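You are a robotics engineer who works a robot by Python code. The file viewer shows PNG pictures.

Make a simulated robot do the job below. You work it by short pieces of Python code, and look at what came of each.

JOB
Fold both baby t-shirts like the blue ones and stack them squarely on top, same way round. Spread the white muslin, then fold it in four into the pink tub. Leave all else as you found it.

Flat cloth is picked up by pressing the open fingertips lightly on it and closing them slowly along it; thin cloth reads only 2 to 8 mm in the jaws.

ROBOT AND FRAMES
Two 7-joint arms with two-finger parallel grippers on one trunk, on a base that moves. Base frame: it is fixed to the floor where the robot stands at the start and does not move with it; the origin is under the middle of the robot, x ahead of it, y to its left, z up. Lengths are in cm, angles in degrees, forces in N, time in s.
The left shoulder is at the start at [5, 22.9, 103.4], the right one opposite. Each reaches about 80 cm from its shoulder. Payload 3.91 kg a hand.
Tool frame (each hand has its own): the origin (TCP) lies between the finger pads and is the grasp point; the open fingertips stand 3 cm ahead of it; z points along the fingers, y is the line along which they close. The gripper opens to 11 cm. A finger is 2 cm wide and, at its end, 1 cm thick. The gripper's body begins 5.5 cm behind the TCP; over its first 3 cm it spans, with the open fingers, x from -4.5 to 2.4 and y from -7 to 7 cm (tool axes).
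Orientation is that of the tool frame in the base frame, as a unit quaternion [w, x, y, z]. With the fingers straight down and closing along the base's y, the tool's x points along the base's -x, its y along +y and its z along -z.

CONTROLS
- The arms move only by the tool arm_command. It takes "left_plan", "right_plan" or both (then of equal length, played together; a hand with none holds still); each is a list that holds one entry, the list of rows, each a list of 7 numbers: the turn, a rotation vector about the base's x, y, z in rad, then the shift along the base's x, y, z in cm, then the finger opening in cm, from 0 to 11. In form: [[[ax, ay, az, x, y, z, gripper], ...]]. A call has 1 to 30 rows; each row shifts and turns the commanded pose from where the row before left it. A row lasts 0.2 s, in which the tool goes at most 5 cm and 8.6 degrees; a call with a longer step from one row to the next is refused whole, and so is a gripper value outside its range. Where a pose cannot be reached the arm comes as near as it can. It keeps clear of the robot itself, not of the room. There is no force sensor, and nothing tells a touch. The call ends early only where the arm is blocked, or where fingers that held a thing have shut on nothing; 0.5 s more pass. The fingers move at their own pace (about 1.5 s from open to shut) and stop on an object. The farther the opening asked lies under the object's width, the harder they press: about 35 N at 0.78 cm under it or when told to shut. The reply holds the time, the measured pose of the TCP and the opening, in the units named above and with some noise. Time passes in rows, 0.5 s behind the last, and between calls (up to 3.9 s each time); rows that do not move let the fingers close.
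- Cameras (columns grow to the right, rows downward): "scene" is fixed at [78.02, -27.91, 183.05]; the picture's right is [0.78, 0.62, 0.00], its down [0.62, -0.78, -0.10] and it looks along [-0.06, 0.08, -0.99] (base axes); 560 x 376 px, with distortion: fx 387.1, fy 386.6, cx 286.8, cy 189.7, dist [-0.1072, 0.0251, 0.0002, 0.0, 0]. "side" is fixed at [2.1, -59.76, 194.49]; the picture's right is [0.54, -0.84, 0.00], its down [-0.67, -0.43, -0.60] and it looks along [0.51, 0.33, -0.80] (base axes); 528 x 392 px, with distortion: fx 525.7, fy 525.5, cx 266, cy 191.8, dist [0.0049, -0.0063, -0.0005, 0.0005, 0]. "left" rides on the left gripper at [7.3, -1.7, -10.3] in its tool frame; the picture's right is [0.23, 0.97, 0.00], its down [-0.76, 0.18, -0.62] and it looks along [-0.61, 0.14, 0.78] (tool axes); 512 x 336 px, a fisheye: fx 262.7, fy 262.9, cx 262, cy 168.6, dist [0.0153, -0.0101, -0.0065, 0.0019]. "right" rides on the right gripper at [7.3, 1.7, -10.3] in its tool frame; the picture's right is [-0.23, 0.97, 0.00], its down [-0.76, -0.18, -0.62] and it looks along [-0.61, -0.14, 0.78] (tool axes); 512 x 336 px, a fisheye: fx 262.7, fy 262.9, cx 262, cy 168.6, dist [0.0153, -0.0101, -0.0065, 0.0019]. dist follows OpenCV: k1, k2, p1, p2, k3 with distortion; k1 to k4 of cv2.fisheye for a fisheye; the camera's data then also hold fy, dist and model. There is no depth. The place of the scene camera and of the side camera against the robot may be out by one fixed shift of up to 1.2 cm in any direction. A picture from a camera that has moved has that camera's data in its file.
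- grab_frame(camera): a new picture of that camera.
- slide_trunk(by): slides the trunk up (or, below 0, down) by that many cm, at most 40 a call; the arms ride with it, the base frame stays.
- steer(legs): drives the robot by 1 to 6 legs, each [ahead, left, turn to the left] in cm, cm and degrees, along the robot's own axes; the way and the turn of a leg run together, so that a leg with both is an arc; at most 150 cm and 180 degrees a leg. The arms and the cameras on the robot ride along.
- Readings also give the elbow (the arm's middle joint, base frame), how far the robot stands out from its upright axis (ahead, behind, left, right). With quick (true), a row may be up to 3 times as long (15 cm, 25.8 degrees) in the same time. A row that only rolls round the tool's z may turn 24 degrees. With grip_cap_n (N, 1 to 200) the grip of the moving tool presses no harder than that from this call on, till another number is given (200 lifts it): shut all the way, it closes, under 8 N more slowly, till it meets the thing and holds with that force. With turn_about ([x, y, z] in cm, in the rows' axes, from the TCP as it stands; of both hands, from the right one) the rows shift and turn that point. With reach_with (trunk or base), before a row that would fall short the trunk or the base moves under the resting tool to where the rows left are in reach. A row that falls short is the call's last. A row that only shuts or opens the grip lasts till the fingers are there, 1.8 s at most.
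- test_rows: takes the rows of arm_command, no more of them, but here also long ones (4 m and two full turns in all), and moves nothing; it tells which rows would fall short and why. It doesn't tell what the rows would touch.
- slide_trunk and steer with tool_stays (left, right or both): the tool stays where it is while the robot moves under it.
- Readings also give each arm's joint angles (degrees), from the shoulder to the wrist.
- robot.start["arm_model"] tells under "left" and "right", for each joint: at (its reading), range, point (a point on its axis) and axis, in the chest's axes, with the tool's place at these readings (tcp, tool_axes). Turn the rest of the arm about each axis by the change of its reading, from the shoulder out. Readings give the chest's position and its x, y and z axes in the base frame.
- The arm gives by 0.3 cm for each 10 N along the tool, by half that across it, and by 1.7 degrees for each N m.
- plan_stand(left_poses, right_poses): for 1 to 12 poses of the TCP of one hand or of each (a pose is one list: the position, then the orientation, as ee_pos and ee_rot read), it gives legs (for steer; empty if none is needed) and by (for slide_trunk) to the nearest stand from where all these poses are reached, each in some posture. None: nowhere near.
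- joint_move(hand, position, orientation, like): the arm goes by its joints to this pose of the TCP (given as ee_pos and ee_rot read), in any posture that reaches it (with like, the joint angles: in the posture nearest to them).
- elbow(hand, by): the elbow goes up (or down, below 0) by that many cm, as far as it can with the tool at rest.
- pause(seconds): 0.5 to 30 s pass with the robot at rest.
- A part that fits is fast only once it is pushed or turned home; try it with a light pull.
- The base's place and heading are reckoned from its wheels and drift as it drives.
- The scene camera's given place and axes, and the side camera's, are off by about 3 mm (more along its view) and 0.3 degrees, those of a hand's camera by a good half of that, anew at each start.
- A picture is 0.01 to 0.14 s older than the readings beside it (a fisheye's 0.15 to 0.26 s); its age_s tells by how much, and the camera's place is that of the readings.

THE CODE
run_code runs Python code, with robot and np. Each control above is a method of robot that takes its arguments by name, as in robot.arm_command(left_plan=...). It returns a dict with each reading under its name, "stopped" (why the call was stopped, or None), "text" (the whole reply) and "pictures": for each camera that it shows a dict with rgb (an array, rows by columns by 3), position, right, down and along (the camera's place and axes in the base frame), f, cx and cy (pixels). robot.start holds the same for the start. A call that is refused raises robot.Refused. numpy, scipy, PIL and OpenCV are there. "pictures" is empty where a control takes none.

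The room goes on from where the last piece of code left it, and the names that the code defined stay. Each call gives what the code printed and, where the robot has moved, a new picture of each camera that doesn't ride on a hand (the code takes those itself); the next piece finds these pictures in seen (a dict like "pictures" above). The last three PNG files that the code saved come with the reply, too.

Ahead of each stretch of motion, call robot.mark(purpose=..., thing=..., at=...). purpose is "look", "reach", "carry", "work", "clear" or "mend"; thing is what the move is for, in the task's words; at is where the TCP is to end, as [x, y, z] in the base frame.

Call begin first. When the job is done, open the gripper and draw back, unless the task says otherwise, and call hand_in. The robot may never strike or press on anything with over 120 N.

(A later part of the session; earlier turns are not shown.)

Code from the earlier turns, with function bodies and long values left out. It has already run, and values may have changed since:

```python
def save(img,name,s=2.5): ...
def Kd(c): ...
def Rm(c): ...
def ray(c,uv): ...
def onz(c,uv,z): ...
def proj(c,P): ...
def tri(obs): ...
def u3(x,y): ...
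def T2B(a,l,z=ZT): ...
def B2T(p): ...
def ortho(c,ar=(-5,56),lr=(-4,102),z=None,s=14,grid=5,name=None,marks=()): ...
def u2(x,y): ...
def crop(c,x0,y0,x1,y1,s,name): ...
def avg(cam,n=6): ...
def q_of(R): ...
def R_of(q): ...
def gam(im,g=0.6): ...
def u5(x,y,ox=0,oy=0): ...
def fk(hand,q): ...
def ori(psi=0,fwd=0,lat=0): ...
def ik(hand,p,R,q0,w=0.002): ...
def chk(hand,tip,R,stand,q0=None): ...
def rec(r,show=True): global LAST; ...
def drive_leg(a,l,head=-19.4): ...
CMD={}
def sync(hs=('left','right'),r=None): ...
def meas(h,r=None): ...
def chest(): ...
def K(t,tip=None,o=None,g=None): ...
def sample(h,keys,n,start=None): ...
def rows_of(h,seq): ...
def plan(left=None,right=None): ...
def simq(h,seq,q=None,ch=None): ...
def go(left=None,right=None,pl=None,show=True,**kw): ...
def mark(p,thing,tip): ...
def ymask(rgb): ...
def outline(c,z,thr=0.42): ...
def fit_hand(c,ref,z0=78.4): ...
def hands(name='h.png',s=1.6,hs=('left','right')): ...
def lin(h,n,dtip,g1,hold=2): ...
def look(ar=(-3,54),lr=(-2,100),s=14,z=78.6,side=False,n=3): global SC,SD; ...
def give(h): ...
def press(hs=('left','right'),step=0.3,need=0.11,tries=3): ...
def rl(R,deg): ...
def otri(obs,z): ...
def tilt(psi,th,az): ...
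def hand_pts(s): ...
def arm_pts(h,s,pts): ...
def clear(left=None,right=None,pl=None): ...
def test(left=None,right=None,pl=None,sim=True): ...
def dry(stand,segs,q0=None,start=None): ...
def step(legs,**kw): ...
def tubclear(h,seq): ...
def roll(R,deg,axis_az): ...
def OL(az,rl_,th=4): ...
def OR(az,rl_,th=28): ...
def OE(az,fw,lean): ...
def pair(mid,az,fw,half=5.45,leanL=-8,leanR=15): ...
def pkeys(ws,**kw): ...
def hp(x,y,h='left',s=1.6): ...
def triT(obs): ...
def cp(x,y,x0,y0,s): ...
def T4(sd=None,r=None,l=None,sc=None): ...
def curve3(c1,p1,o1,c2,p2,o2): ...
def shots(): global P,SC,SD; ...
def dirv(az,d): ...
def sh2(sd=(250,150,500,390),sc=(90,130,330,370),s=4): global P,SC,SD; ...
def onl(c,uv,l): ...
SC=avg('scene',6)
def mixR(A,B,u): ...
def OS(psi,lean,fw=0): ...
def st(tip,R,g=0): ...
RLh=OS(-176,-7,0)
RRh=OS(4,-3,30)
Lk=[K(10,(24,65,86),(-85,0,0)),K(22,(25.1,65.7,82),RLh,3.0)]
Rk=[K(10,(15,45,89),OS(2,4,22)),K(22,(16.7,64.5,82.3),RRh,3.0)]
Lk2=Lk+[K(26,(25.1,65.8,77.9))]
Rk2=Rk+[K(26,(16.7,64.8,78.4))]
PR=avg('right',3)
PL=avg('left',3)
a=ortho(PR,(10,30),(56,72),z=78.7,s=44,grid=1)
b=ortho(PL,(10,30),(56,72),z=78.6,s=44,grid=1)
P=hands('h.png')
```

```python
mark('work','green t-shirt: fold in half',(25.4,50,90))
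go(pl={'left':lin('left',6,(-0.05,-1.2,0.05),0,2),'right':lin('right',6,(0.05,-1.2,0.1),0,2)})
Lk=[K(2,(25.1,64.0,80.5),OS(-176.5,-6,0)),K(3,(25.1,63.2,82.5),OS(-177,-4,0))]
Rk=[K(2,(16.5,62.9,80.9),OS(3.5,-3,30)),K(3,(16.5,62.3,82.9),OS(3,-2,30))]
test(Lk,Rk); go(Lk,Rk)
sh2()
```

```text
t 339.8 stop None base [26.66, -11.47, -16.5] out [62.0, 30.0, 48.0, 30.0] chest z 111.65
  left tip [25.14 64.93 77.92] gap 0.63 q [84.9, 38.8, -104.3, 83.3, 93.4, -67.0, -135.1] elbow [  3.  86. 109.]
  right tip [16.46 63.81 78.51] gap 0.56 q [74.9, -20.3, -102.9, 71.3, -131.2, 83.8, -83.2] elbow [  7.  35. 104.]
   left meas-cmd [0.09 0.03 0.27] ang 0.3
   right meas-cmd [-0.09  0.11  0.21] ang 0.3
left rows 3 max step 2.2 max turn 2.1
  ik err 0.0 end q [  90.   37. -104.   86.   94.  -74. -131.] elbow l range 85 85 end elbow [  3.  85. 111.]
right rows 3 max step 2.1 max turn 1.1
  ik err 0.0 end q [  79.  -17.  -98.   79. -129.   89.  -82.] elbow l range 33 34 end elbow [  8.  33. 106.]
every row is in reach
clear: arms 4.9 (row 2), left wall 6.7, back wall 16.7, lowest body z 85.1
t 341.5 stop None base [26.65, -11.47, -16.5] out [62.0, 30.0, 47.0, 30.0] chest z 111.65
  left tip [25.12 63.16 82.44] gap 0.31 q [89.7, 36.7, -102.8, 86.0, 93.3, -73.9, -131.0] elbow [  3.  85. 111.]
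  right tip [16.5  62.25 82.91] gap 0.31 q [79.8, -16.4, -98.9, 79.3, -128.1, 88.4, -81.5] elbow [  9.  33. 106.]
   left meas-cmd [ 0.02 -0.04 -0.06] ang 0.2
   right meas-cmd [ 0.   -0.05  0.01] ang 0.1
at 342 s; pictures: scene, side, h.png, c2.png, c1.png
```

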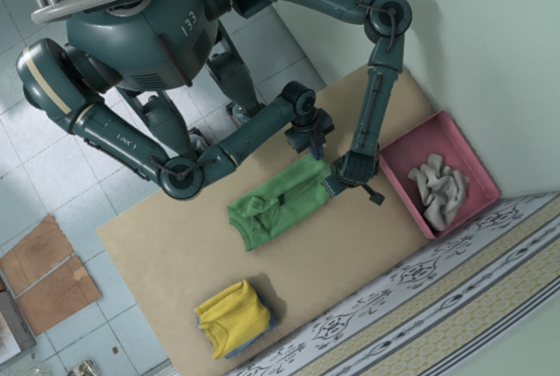

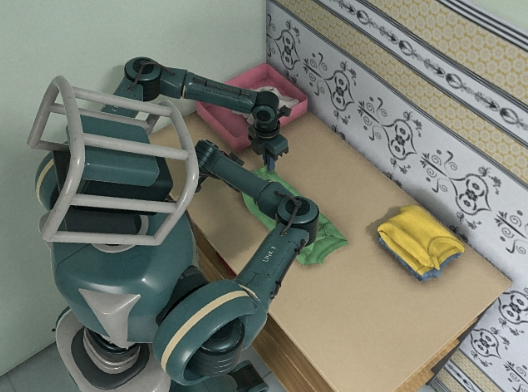

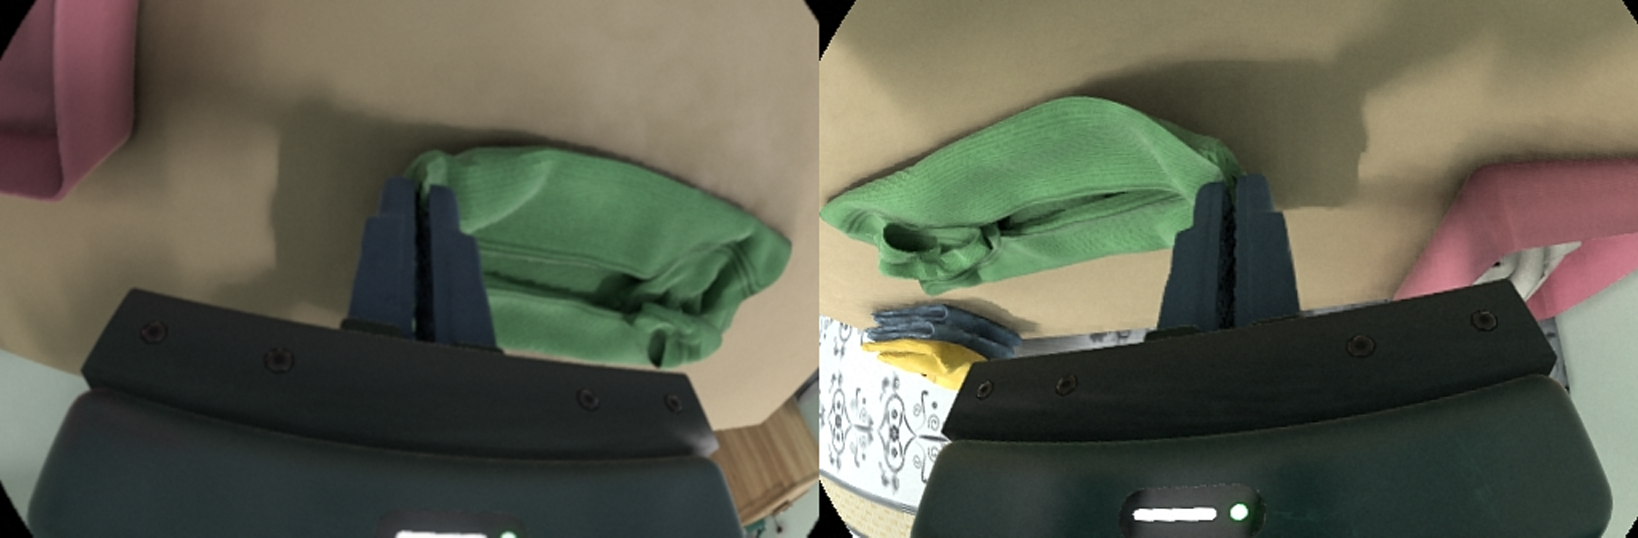

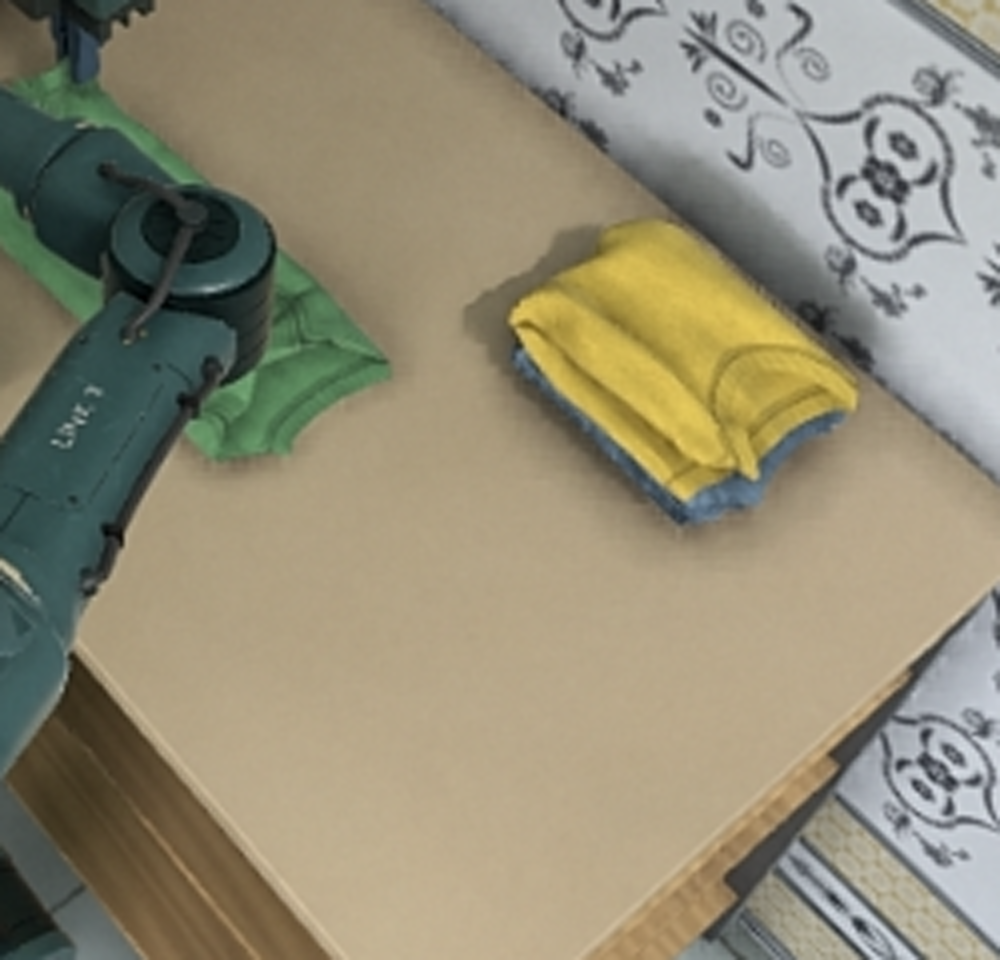

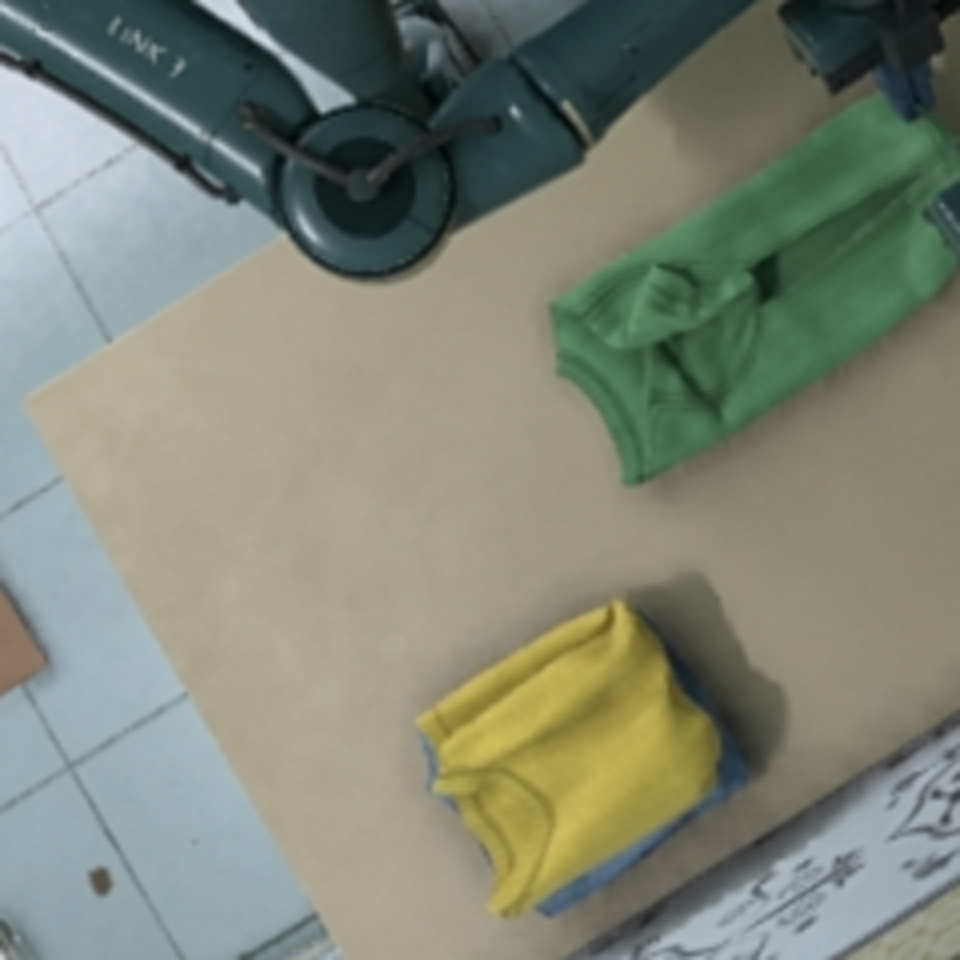

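```python
Lk=[K(3,(25.3,60.0,87.2),OS(-178,5,0)),K(7,(25.5,51,90.8),OS(-179,20,0))]
Rk=[K(3,(16.4,59.2,87.5),OS(2,5,30)),K(7,(16.2,50.4,91.1),OS(1,20,30))]
test(Lk,Rk); go(Lk,Rk)
sh2(sd=(200,110,420,310),sc=(190,100,410,300))
```

```text
left rows 7 max step 3.03 max turn 3.8
  ik err 0.0 end q [  99.    4. -105.   69.   95.  -97. -119.] elbow l range 68 84 end elbow [  9.  68. 116.]
right rows 7 max step 2.95 max turn 3.8
  ik err 0.0 end q [  81.   19.  -87.  120. -131.   83.  -71.] elbow l range 14 31 end elbow [ 10.  14. 107.]
every row is in reach
clear: arms 5.0 (row 0), left wall 8.5, back wall 16.0, lowest body z 90.5
t 343.4 stop None base [26.65, -11.48, -16.5] out [61.0, 30.0, 30.0, 36.0] chest z 111.79
  left tip [25.49 51.03 90.76] gap 0.31 q [99.3, 3.7, -105.5, 68.5, 94.4, -97.4, -119.1] elbow [  9.  68. 116.]
  right tip [16.17 50.4  91.14] gap 0.3 q [81.3, 18.5, -87.6, 119.9, -131.2, 83.0, -71.1] elbow [ 10.  14. 107.]
   left meas-cmd [-0.01  0.03 -0.04] ang 0.2
   right meas-cmd [-0.03 -0.    0.04] ang 0.3
at 344 s; pictures: scene, side, h.png, c2.png, c1.png
```

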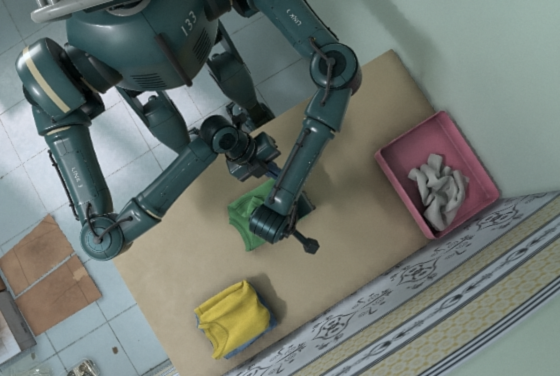

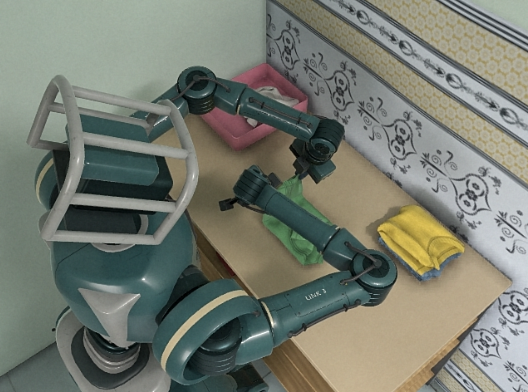

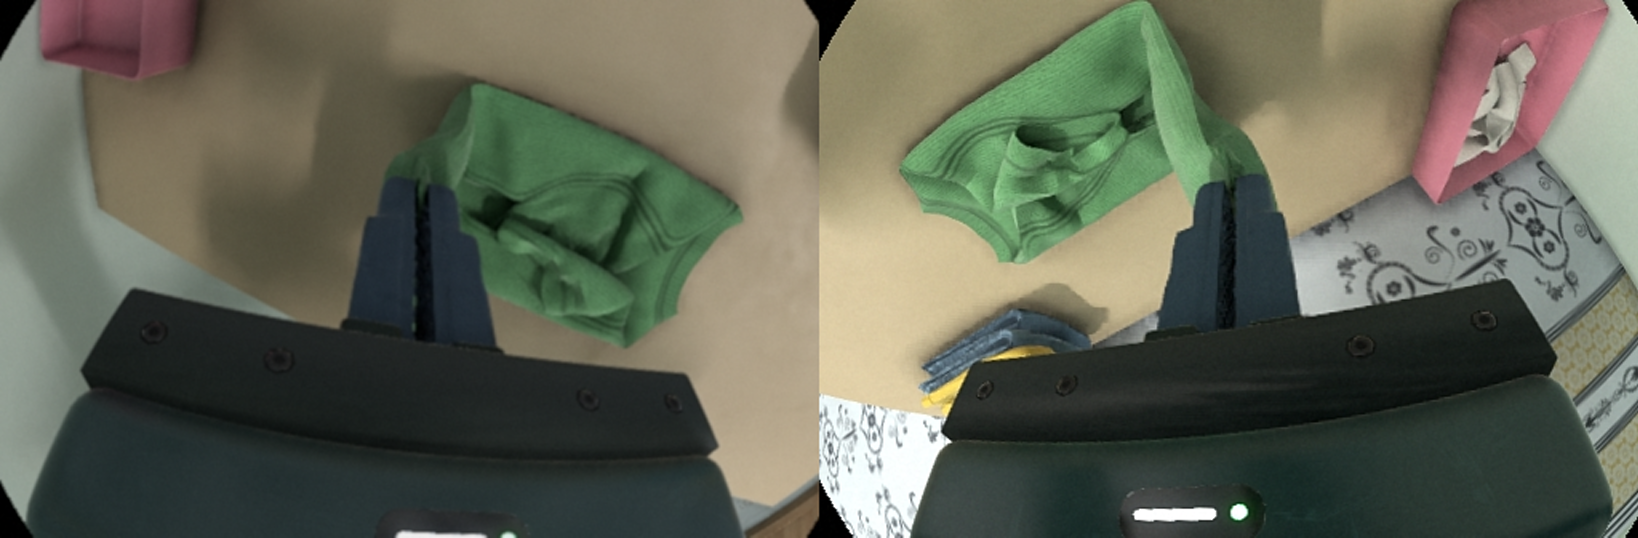

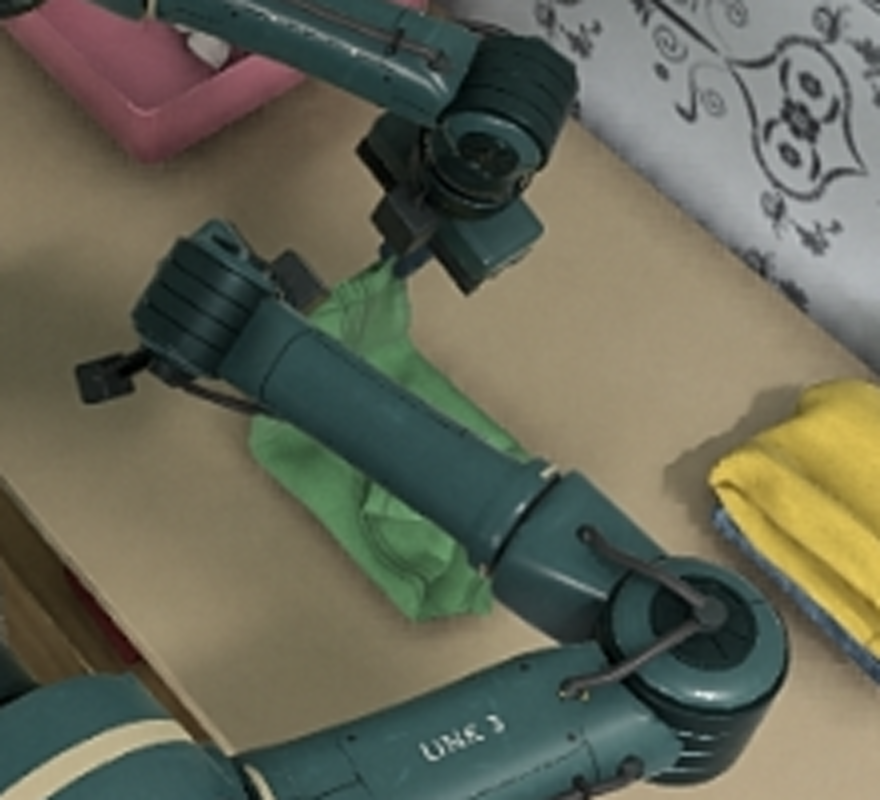

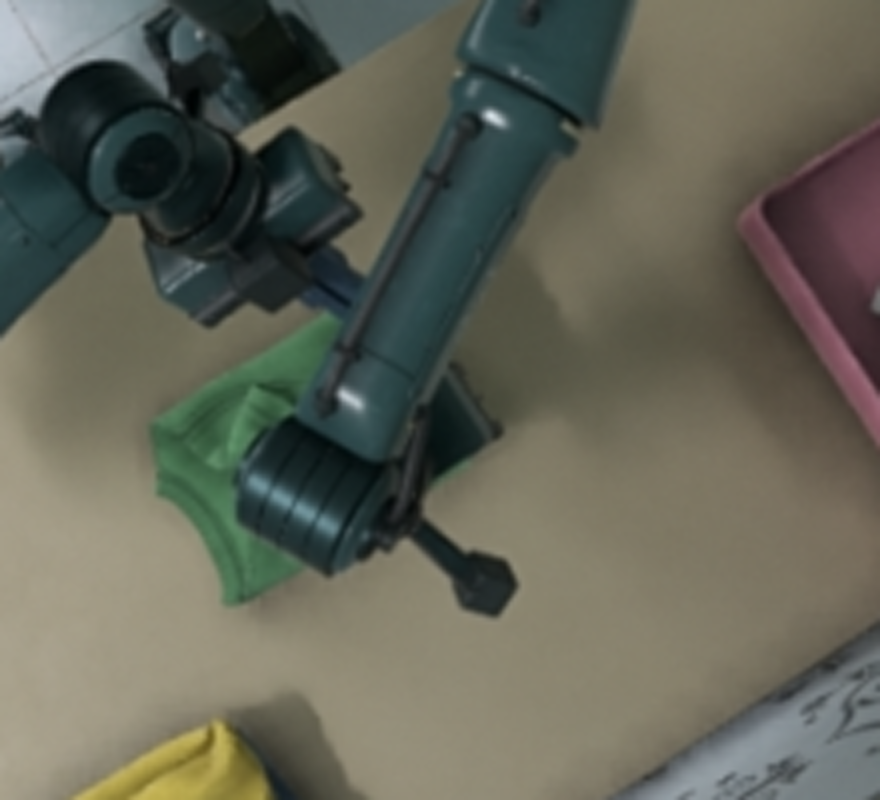

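```python
r=step([[-0.65,-14.5,0]],tool_stays='both')
print({h:meas(h)[0].round(2) for h in CMD})
for h in CMD: CMD[h]['g']=0
Lk=[K(3,(25.6,45.5,89.6),OS(-180,30,0)),K(6,(25.7,40.5,86.3),OS(-181,38,0))]
Rk=[K(3,(16.2,45.1,89.9),OS(0,29,30)),K(6,(16.2,40.2,86.7),OS(-1,36,30))]
test(Lk,Rk)
```

```text
t 347.0 stop None base [22.23, -25.02, -17.0] out [62.0, 30.0, 42.0, 30.0] chest z 111.79
  left tip [25.54 50.85 90.68] gap 0.31 q [102.5, 26.2, -109.6, 83.8, 90.8, -93.7, -126.5] elbow [  6.  65. 117.]
  right tip [16.3  50.32 91.14] gap 0.3 q [81.3, -8.3, -87.7, 92.4, -132.2, 82.5, -71.5] elbow [ 10.  14. 107.]
stand [-25.8  28.8] heading -17.0
{'left': array([25.54, 50.85, 90.68]), 'right': array([16.3 , 50.32, 91.14])}
left rows 6 max step 2.28 max turn 3.3
  ik err 0.0 end q [  95.   -2. -116.   64.   87. -102. -120.] elbow l range 50 63 end elbow [  9.  50. 114.]
right rows 6 max step 2.17 max turn 3.0
  ik err 0.0 end q [  70.   19.  -90.  118. -150.   69.  -61.] elbow l range -1 11 end elbow [  9.  -1. 101.]
every row is in reach
clear: arms 4.0 (row 5), left wall 29.3, back wall 16.0, lowest body z 88.5
at 347 s; pictures: scene, side
```

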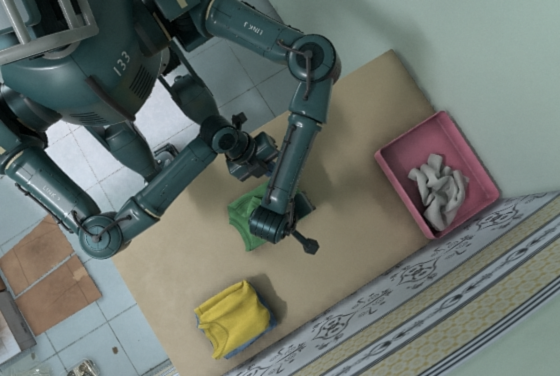

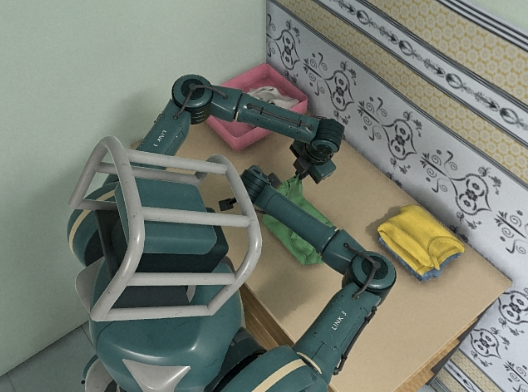

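```python
mark('work','green t-shirt: fold in half',(25.7,37,82.5))
go(Lk,Rk)
sh2(sd=(200,110,420,310),sc=(190,100,410,300))
```

```text
t 349.5 stop None base [22.23, -25.03, -17.0] out [61.0, 30.0, 30.0, 36.0] chest z 111.72
  left tip [25.75 40.7  86.36] gap 0.31 q [95.2, -2.0, -115.8, 64.1, 87.2, -102.3, -120.4] elbow [  9.  50. 114.]
  right tip [16.17 40.21 86.74] gap 0.31 q [70.8, 18.7, -91.2, 117.6, -149.5, 68.5, -60.8] elbow [  9.  -1. 102.]
   left meas-cmd [0.05 0.2  0.06] ang 0.3
   right meas-cmd [-0.03  0.01  0.04] ang 0.4
at 350 s; pictures: scene, side, h.png, c2.png, c1.png
```

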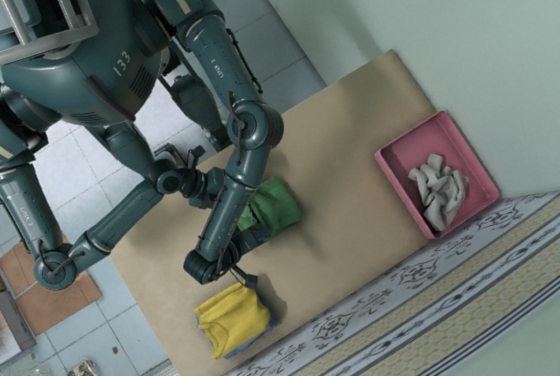

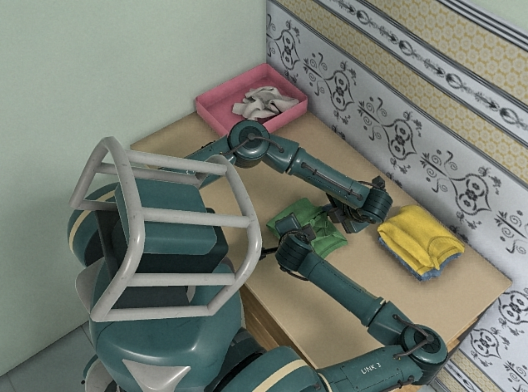

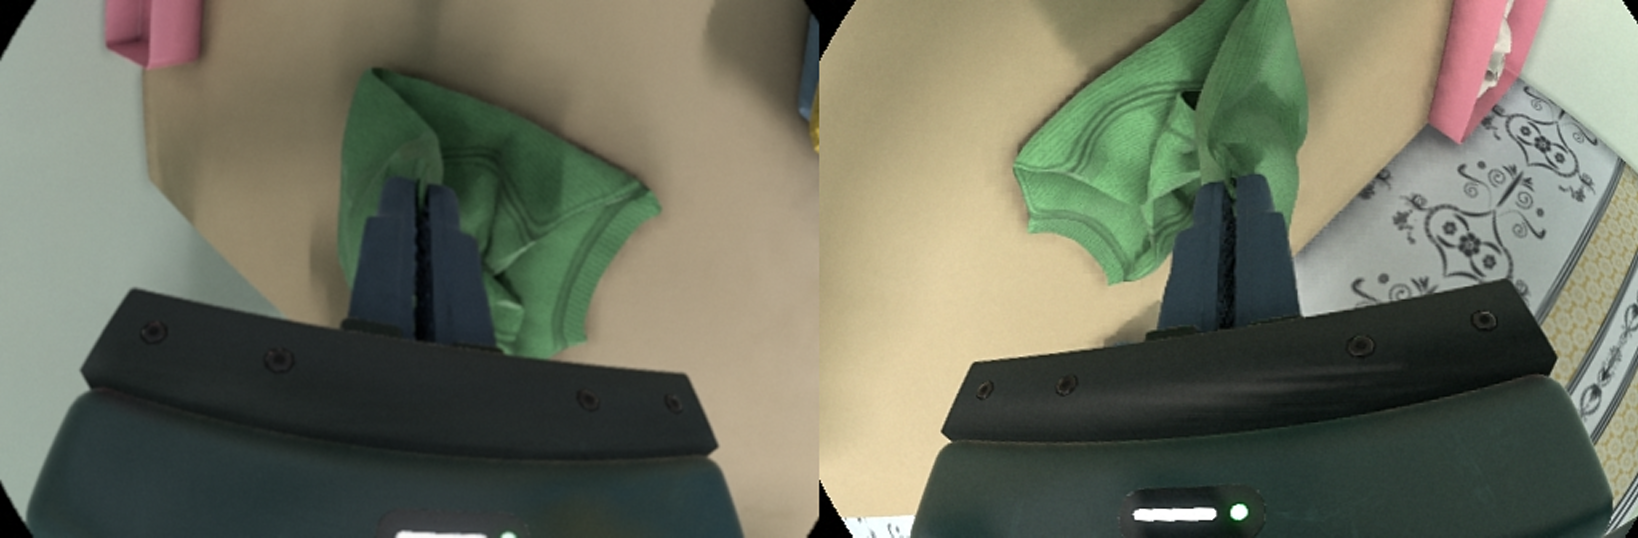

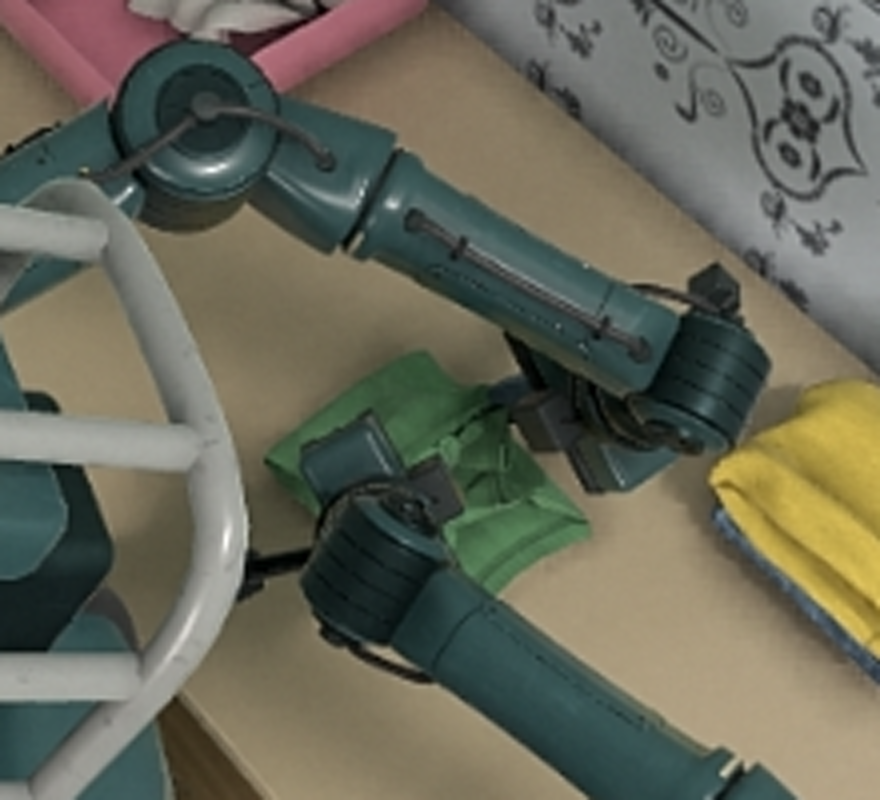

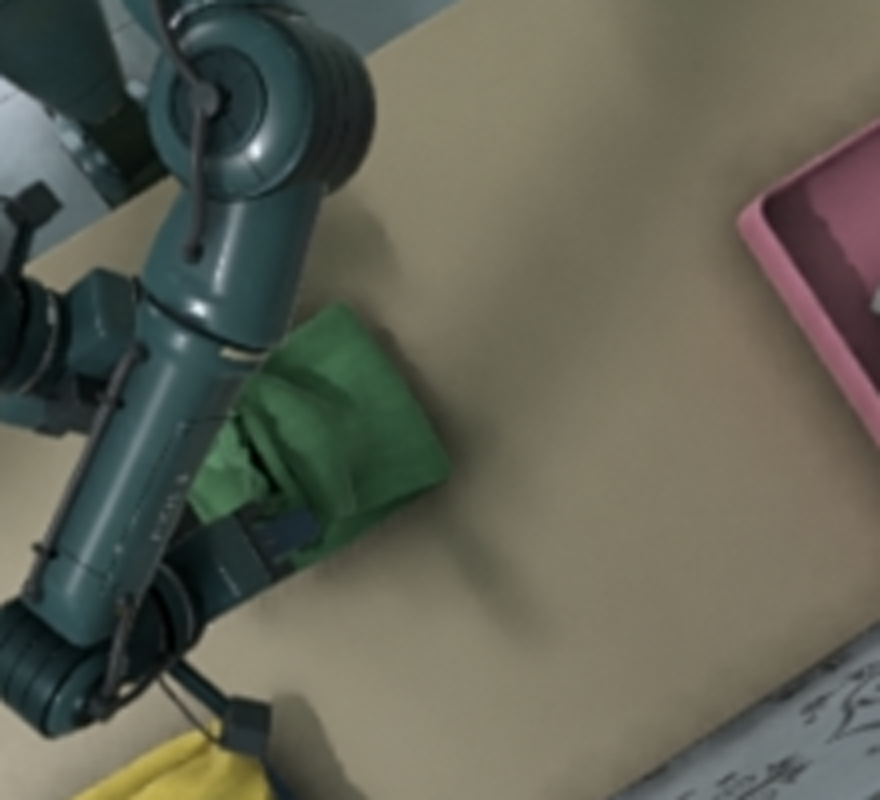

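```python
ortho(SC,(8,34),(24,58),z=79.3,s=30,name='o1.png')
for nm,uv in (('fold far',(372/1.6,70/1.6)),('neck far tip',(660/1.6,210/1.6)),('neck near',(585/1.6,342/1.6))):
    print('L',nm,onz(P['left'],uv,78.2).round(1))
for nm,uv in (('neck near corner',((1016-819)/1.6,167/1.6)),('neck near tip',((1030-819)/1.6,232/1.6)),('neck far',((1112-819)/1.6,283/1.6))):
    print('R',nm,onz(P['right'],uv,78.2).round(1))
```

```text
L fold far [[ 79.8 -21.5  78.2]]
L neck far tip [[ 73.4 -38.7  78.2]]
L neck near [[ 65.2 -35.9  78.2]]
R neck near corner [[ 62.8 -33.2  78.2]]
R neck near tip [[ 65.4 -36.3  78.2]]
R neck far [[ 73.9 -39.   78.2]]
at 350 s; pictures: o1.png
```

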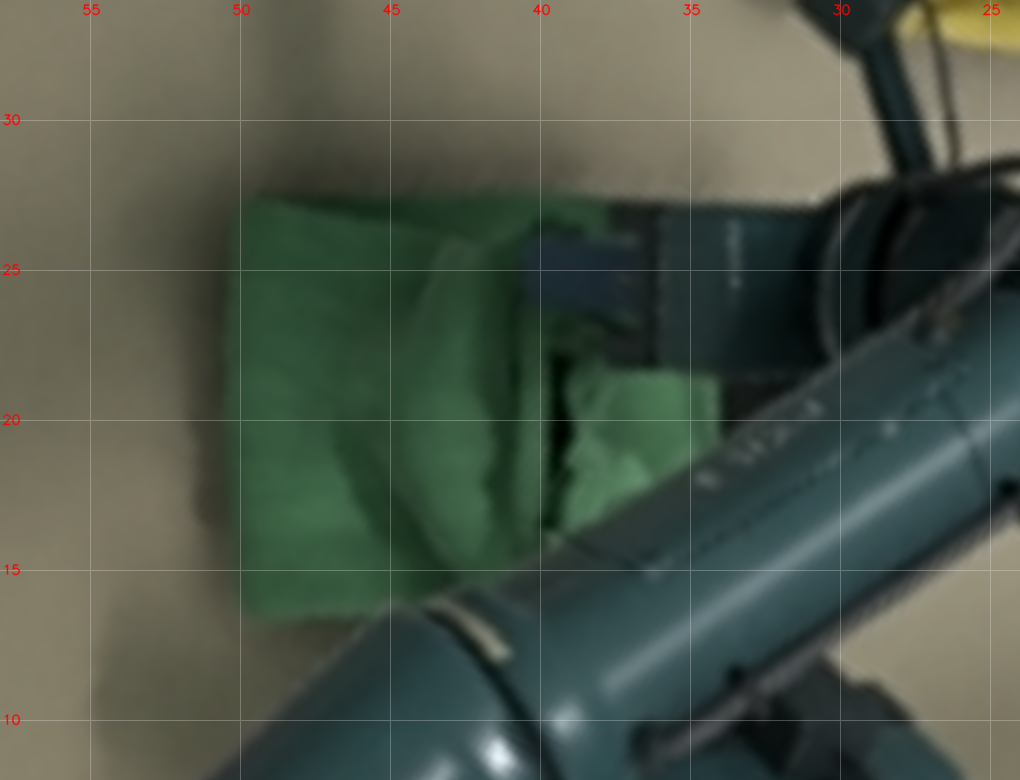

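```python
Lk=[K(2,(25.9,38.3,84.0),OS(-181,41,0)),K(4,(26.0,36.9,81.8),OS(-181,43,0))]
Rk=[K(2,(16.2,38.0,84.4),OS(-1,39,30)),K(4,(16.2,36.6,82.2),OS(-1,41,30))]
test(Lk,Rk); go(Lk,Rk)
sh2(sd=(230,150,400,300),sc=(190,130,350,290),s=5)
ortho(SC,(8,34),(24,58),z=79.3,s=30,name='c1.png')
```

```text
left rows 4 max step 1.76 max turn 1.5
  ik err 0.0 end q [  87.  -15. -120.   46.   85. -103. -124.] elbow l range 44 48 end elbow [  8.  44. 109.]
right rows 4 max step 1.75 max turn 1.5
  ik err 0.0 end q [  63.   28.  -94.  120. -161.   58.  -59.] elbow l range -6 -2 end elbow [ 6. -6. 99.]
every row is in reach
clear: arms 3.4 (row 3), left wall 42.5, back wall 15.7, lowest body z 83.2
t 351.5 stop None base [22.23, -25.03, -17.0] out [61.0, 30.0, 30.0, 41.0] chest z 111.72
  left tip [26.02 36.9  81.86] gap 0.31 q [86.4, -14.5, -119.2, 45.9, 83.7, -103.2, -123.7] elbow [  8.  44. 109.]
  right tip [16.23 36.62 82.24] gap 0.31 q [63.2, 28.1, -93.9, 119.7, -160.1, 58.1, -59.1] elbow [ 6. -6. 99.]
   left meas-cmd [0.02 0.   0.06] ang 0.1
   right meas-cmd [0.03 0.02 0.04] ang 0.4
at 351 s; pictures: scene, side, h.png, c2.png, c1.png
```

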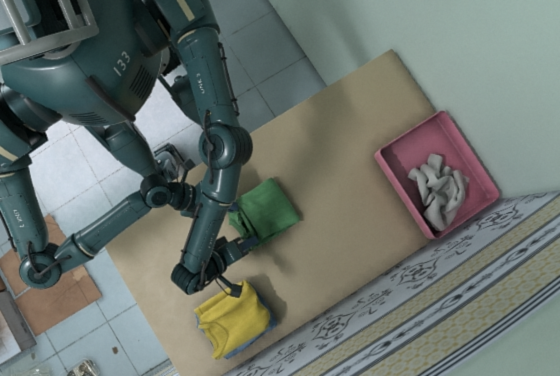

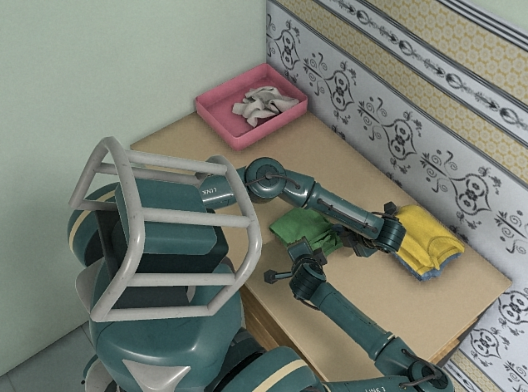

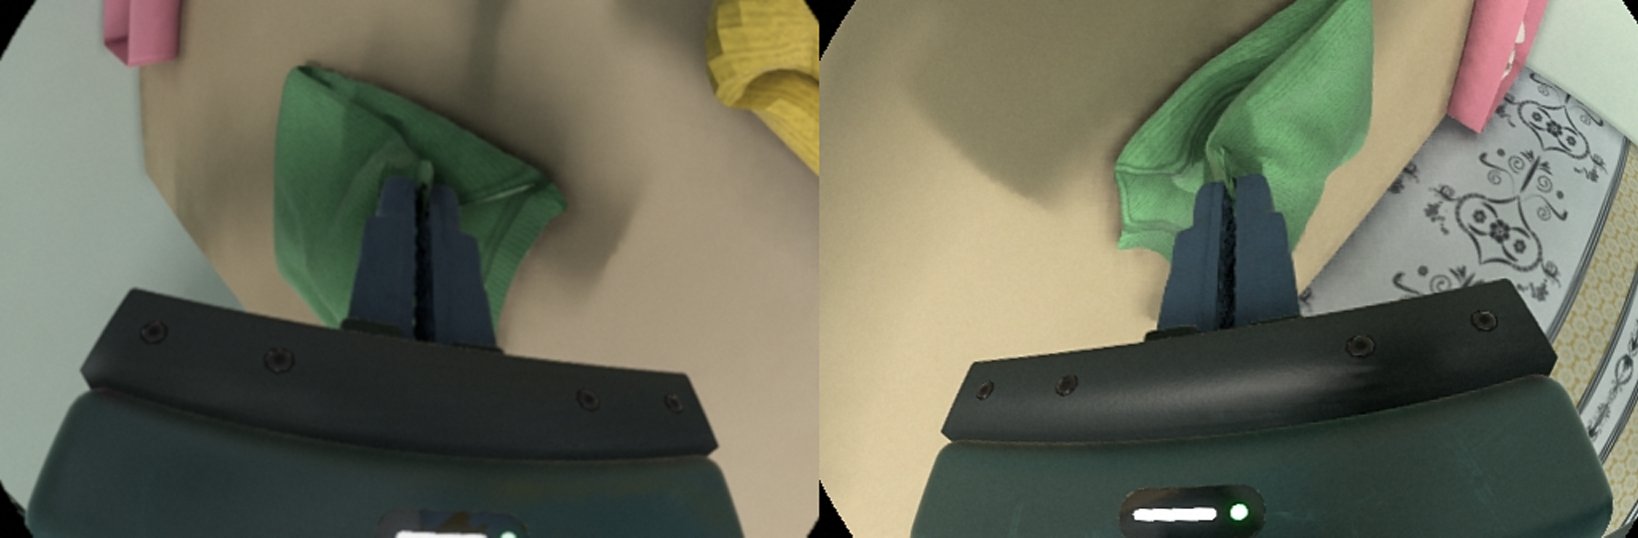

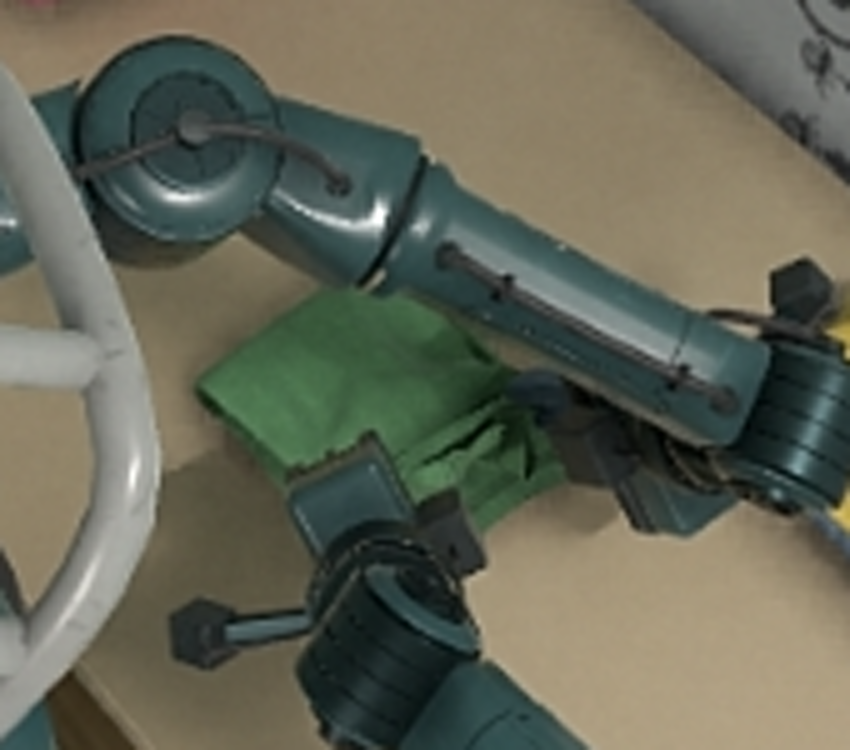

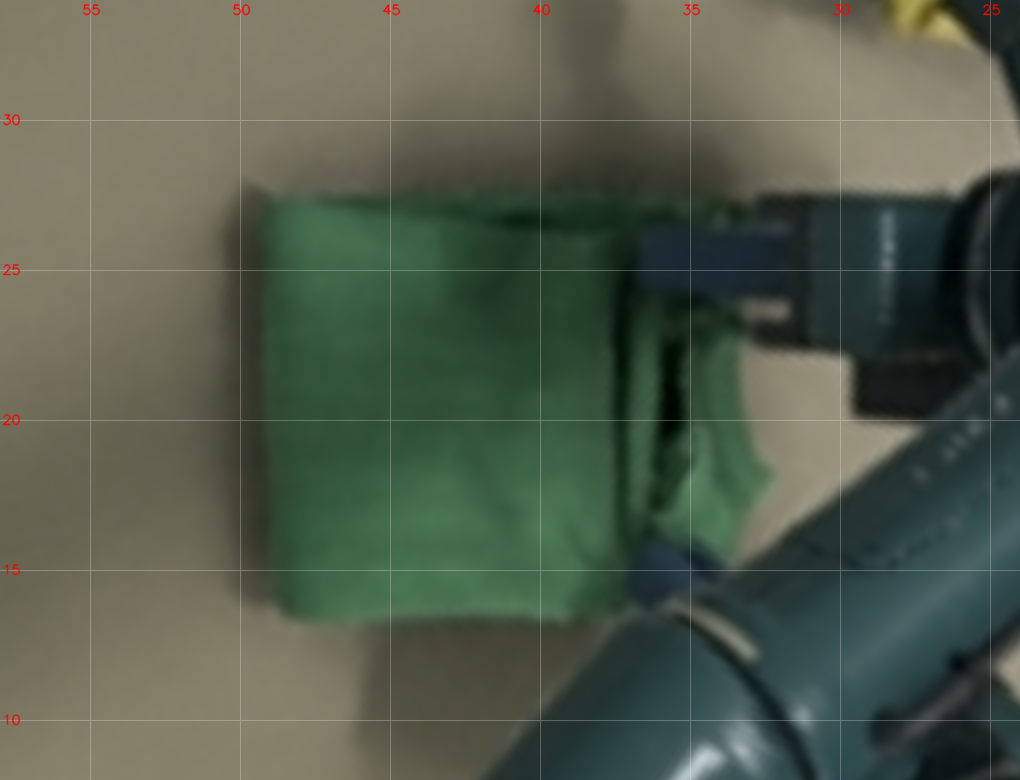

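```python
mark('clear','green t-shirt',(26,33,88))
Lk=[K(4,(26.0,36.6,82.0),OS(-181,43,0),3.0),K(6,(26.0,34.2,83.6),OS(-181,42,0),3.4),K(9,(26.5,33.5,89.5),OS(-175,30,0),3.6)]
Rk=[K(4,(16.2,36.3,82.4),OS(-1,41,30),3.0),K(6,(15.6,33.9,84.0),OS(-1,40,30),3.4),K(9,(13.5,31,89.5),OS(-6,30,28),3.6)]
test(Lk,Rk); go(Lk,Rk)
sh2(sd=(230,150,400,300),sc=(190,130,350,290),s=5)
ortho(SC,(8,34),(24,58),z=80,s=30,name='c1.png')
```

```text
left rows 9 max step 2.6 max turn 4.5
  ik err 0.0 end q [  95.  -11. -108.   48.   91. -105. -121.] elbow l range 42 45 end elbow [  9.  45. 114.]
right rows 9 max step 2.62 max turn 3.6
  ik err 0.0 end q [  76.   31.  -89.  134. -141.   78.  -59.] elbow l range -8 -6 end elbow [  8.  -7. 105.]
every row is in reach
clear: arms 3.0 (row 5), left wall 43.6, back wall 14.6, lowest body z 83.2
t 359.1 stop None base [22.23, -25.03, -17.0] out [62.0, 30.0, 30.0, 43.0] chest z 111.89
  left tip [26.55 33.55 89.62] gap 3.42 q [95.0, -11.1, -108.7, 48.0, 91.7, -104.8, -121.5] elbow [  9.  45. 114.]
  right tip [13.55 31.   89.54] gap 3.43 q [75.2, 31.5, -89.0, 133.4, -140.8, 78.1, -59.8] elbow [  8.  -7. 105.]
   left meas-cmd [0.05 0.05 0.12] ang 0.1
   right meas-cmd [ 0.05 -0.    0.04] ang 0.2
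at 359 s; pictures: scene, side, h.png, c2.png, c1.png
```

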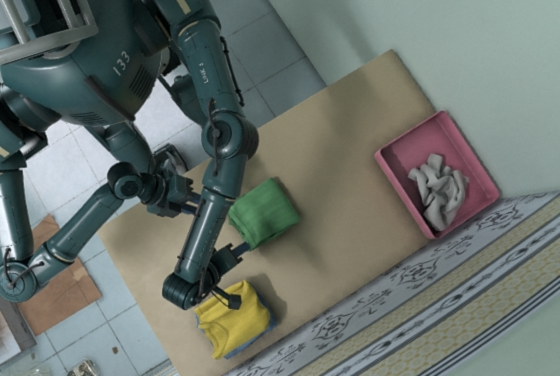

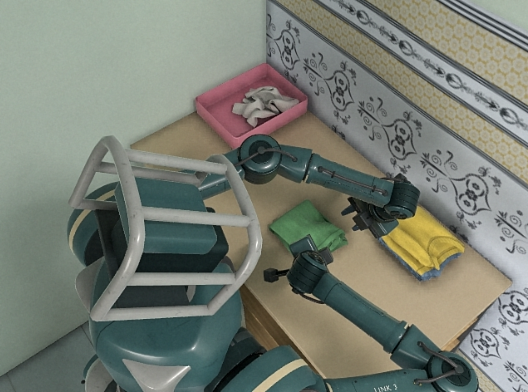

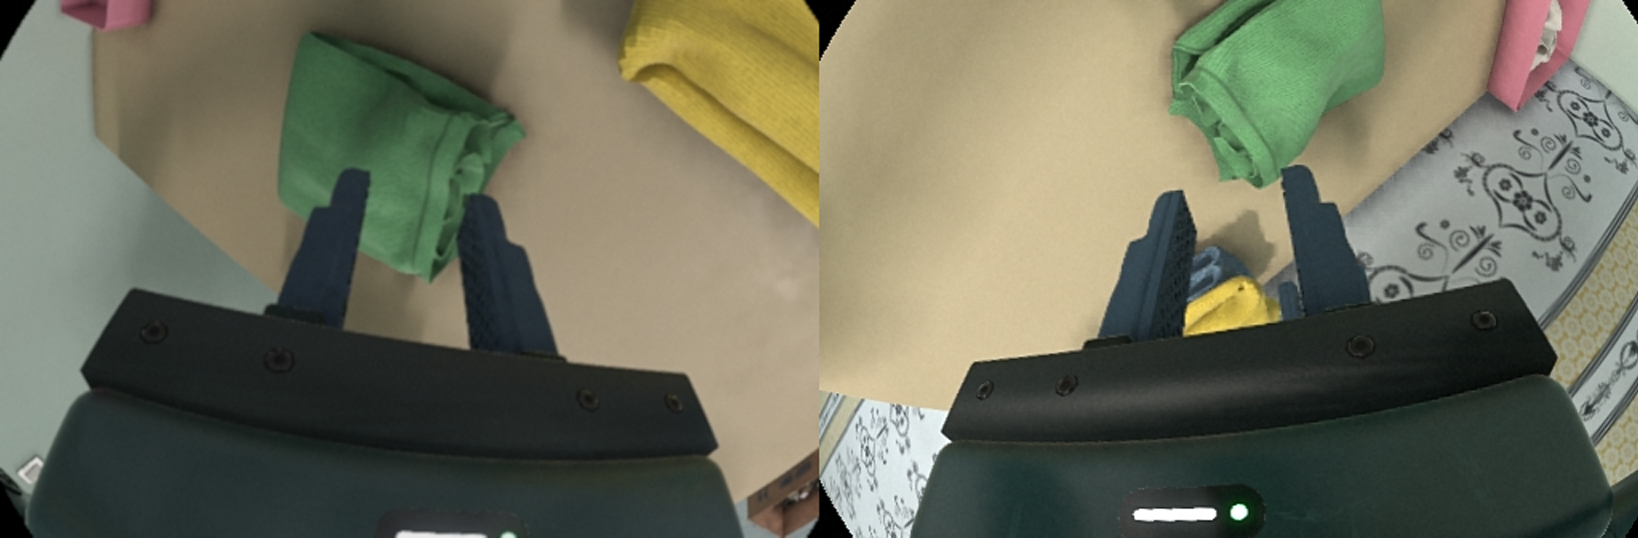

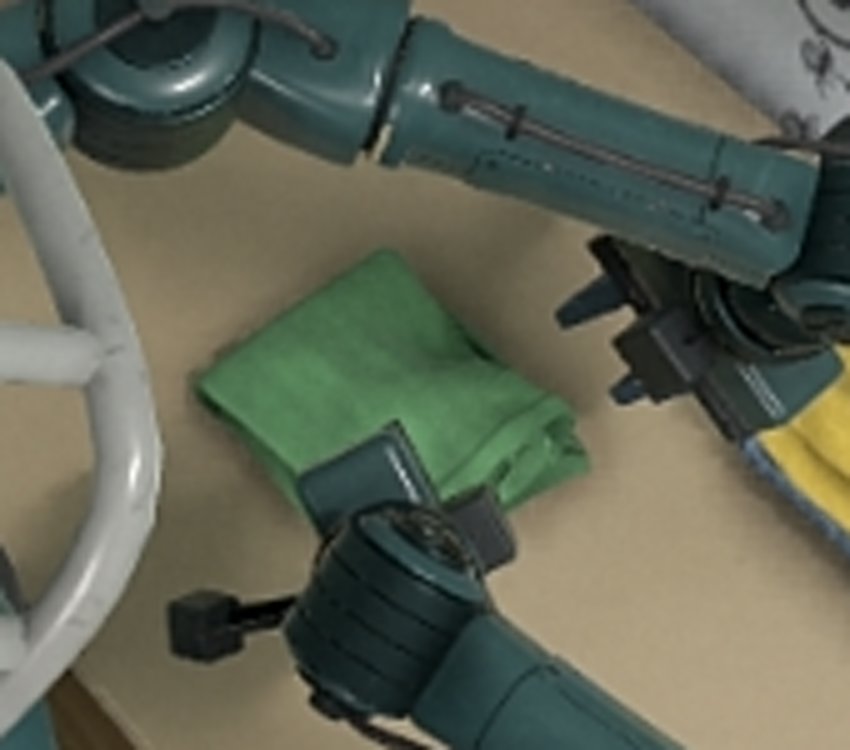

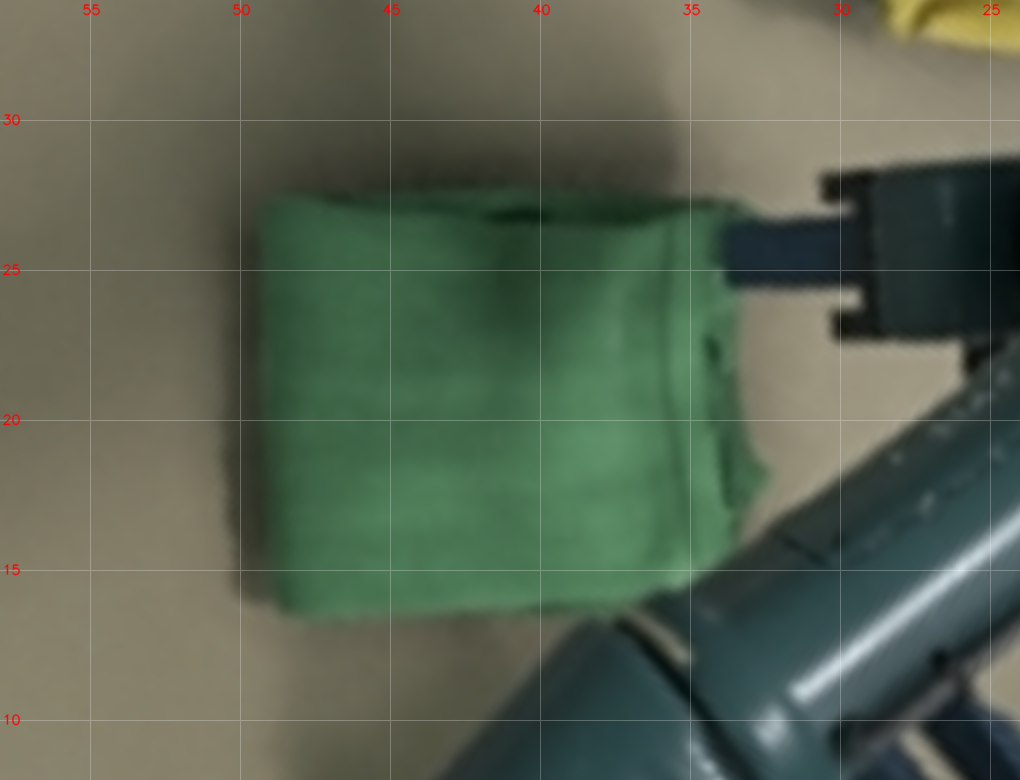

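```python
PL=avg('left',4); PR=avg('right',4)
crop(PL,160,0,350,190,5,'a.png'); crop(PR,200,0,380,150,5,'b.png')
```

```text
at 359 s; pictures: a.png, b.png
```

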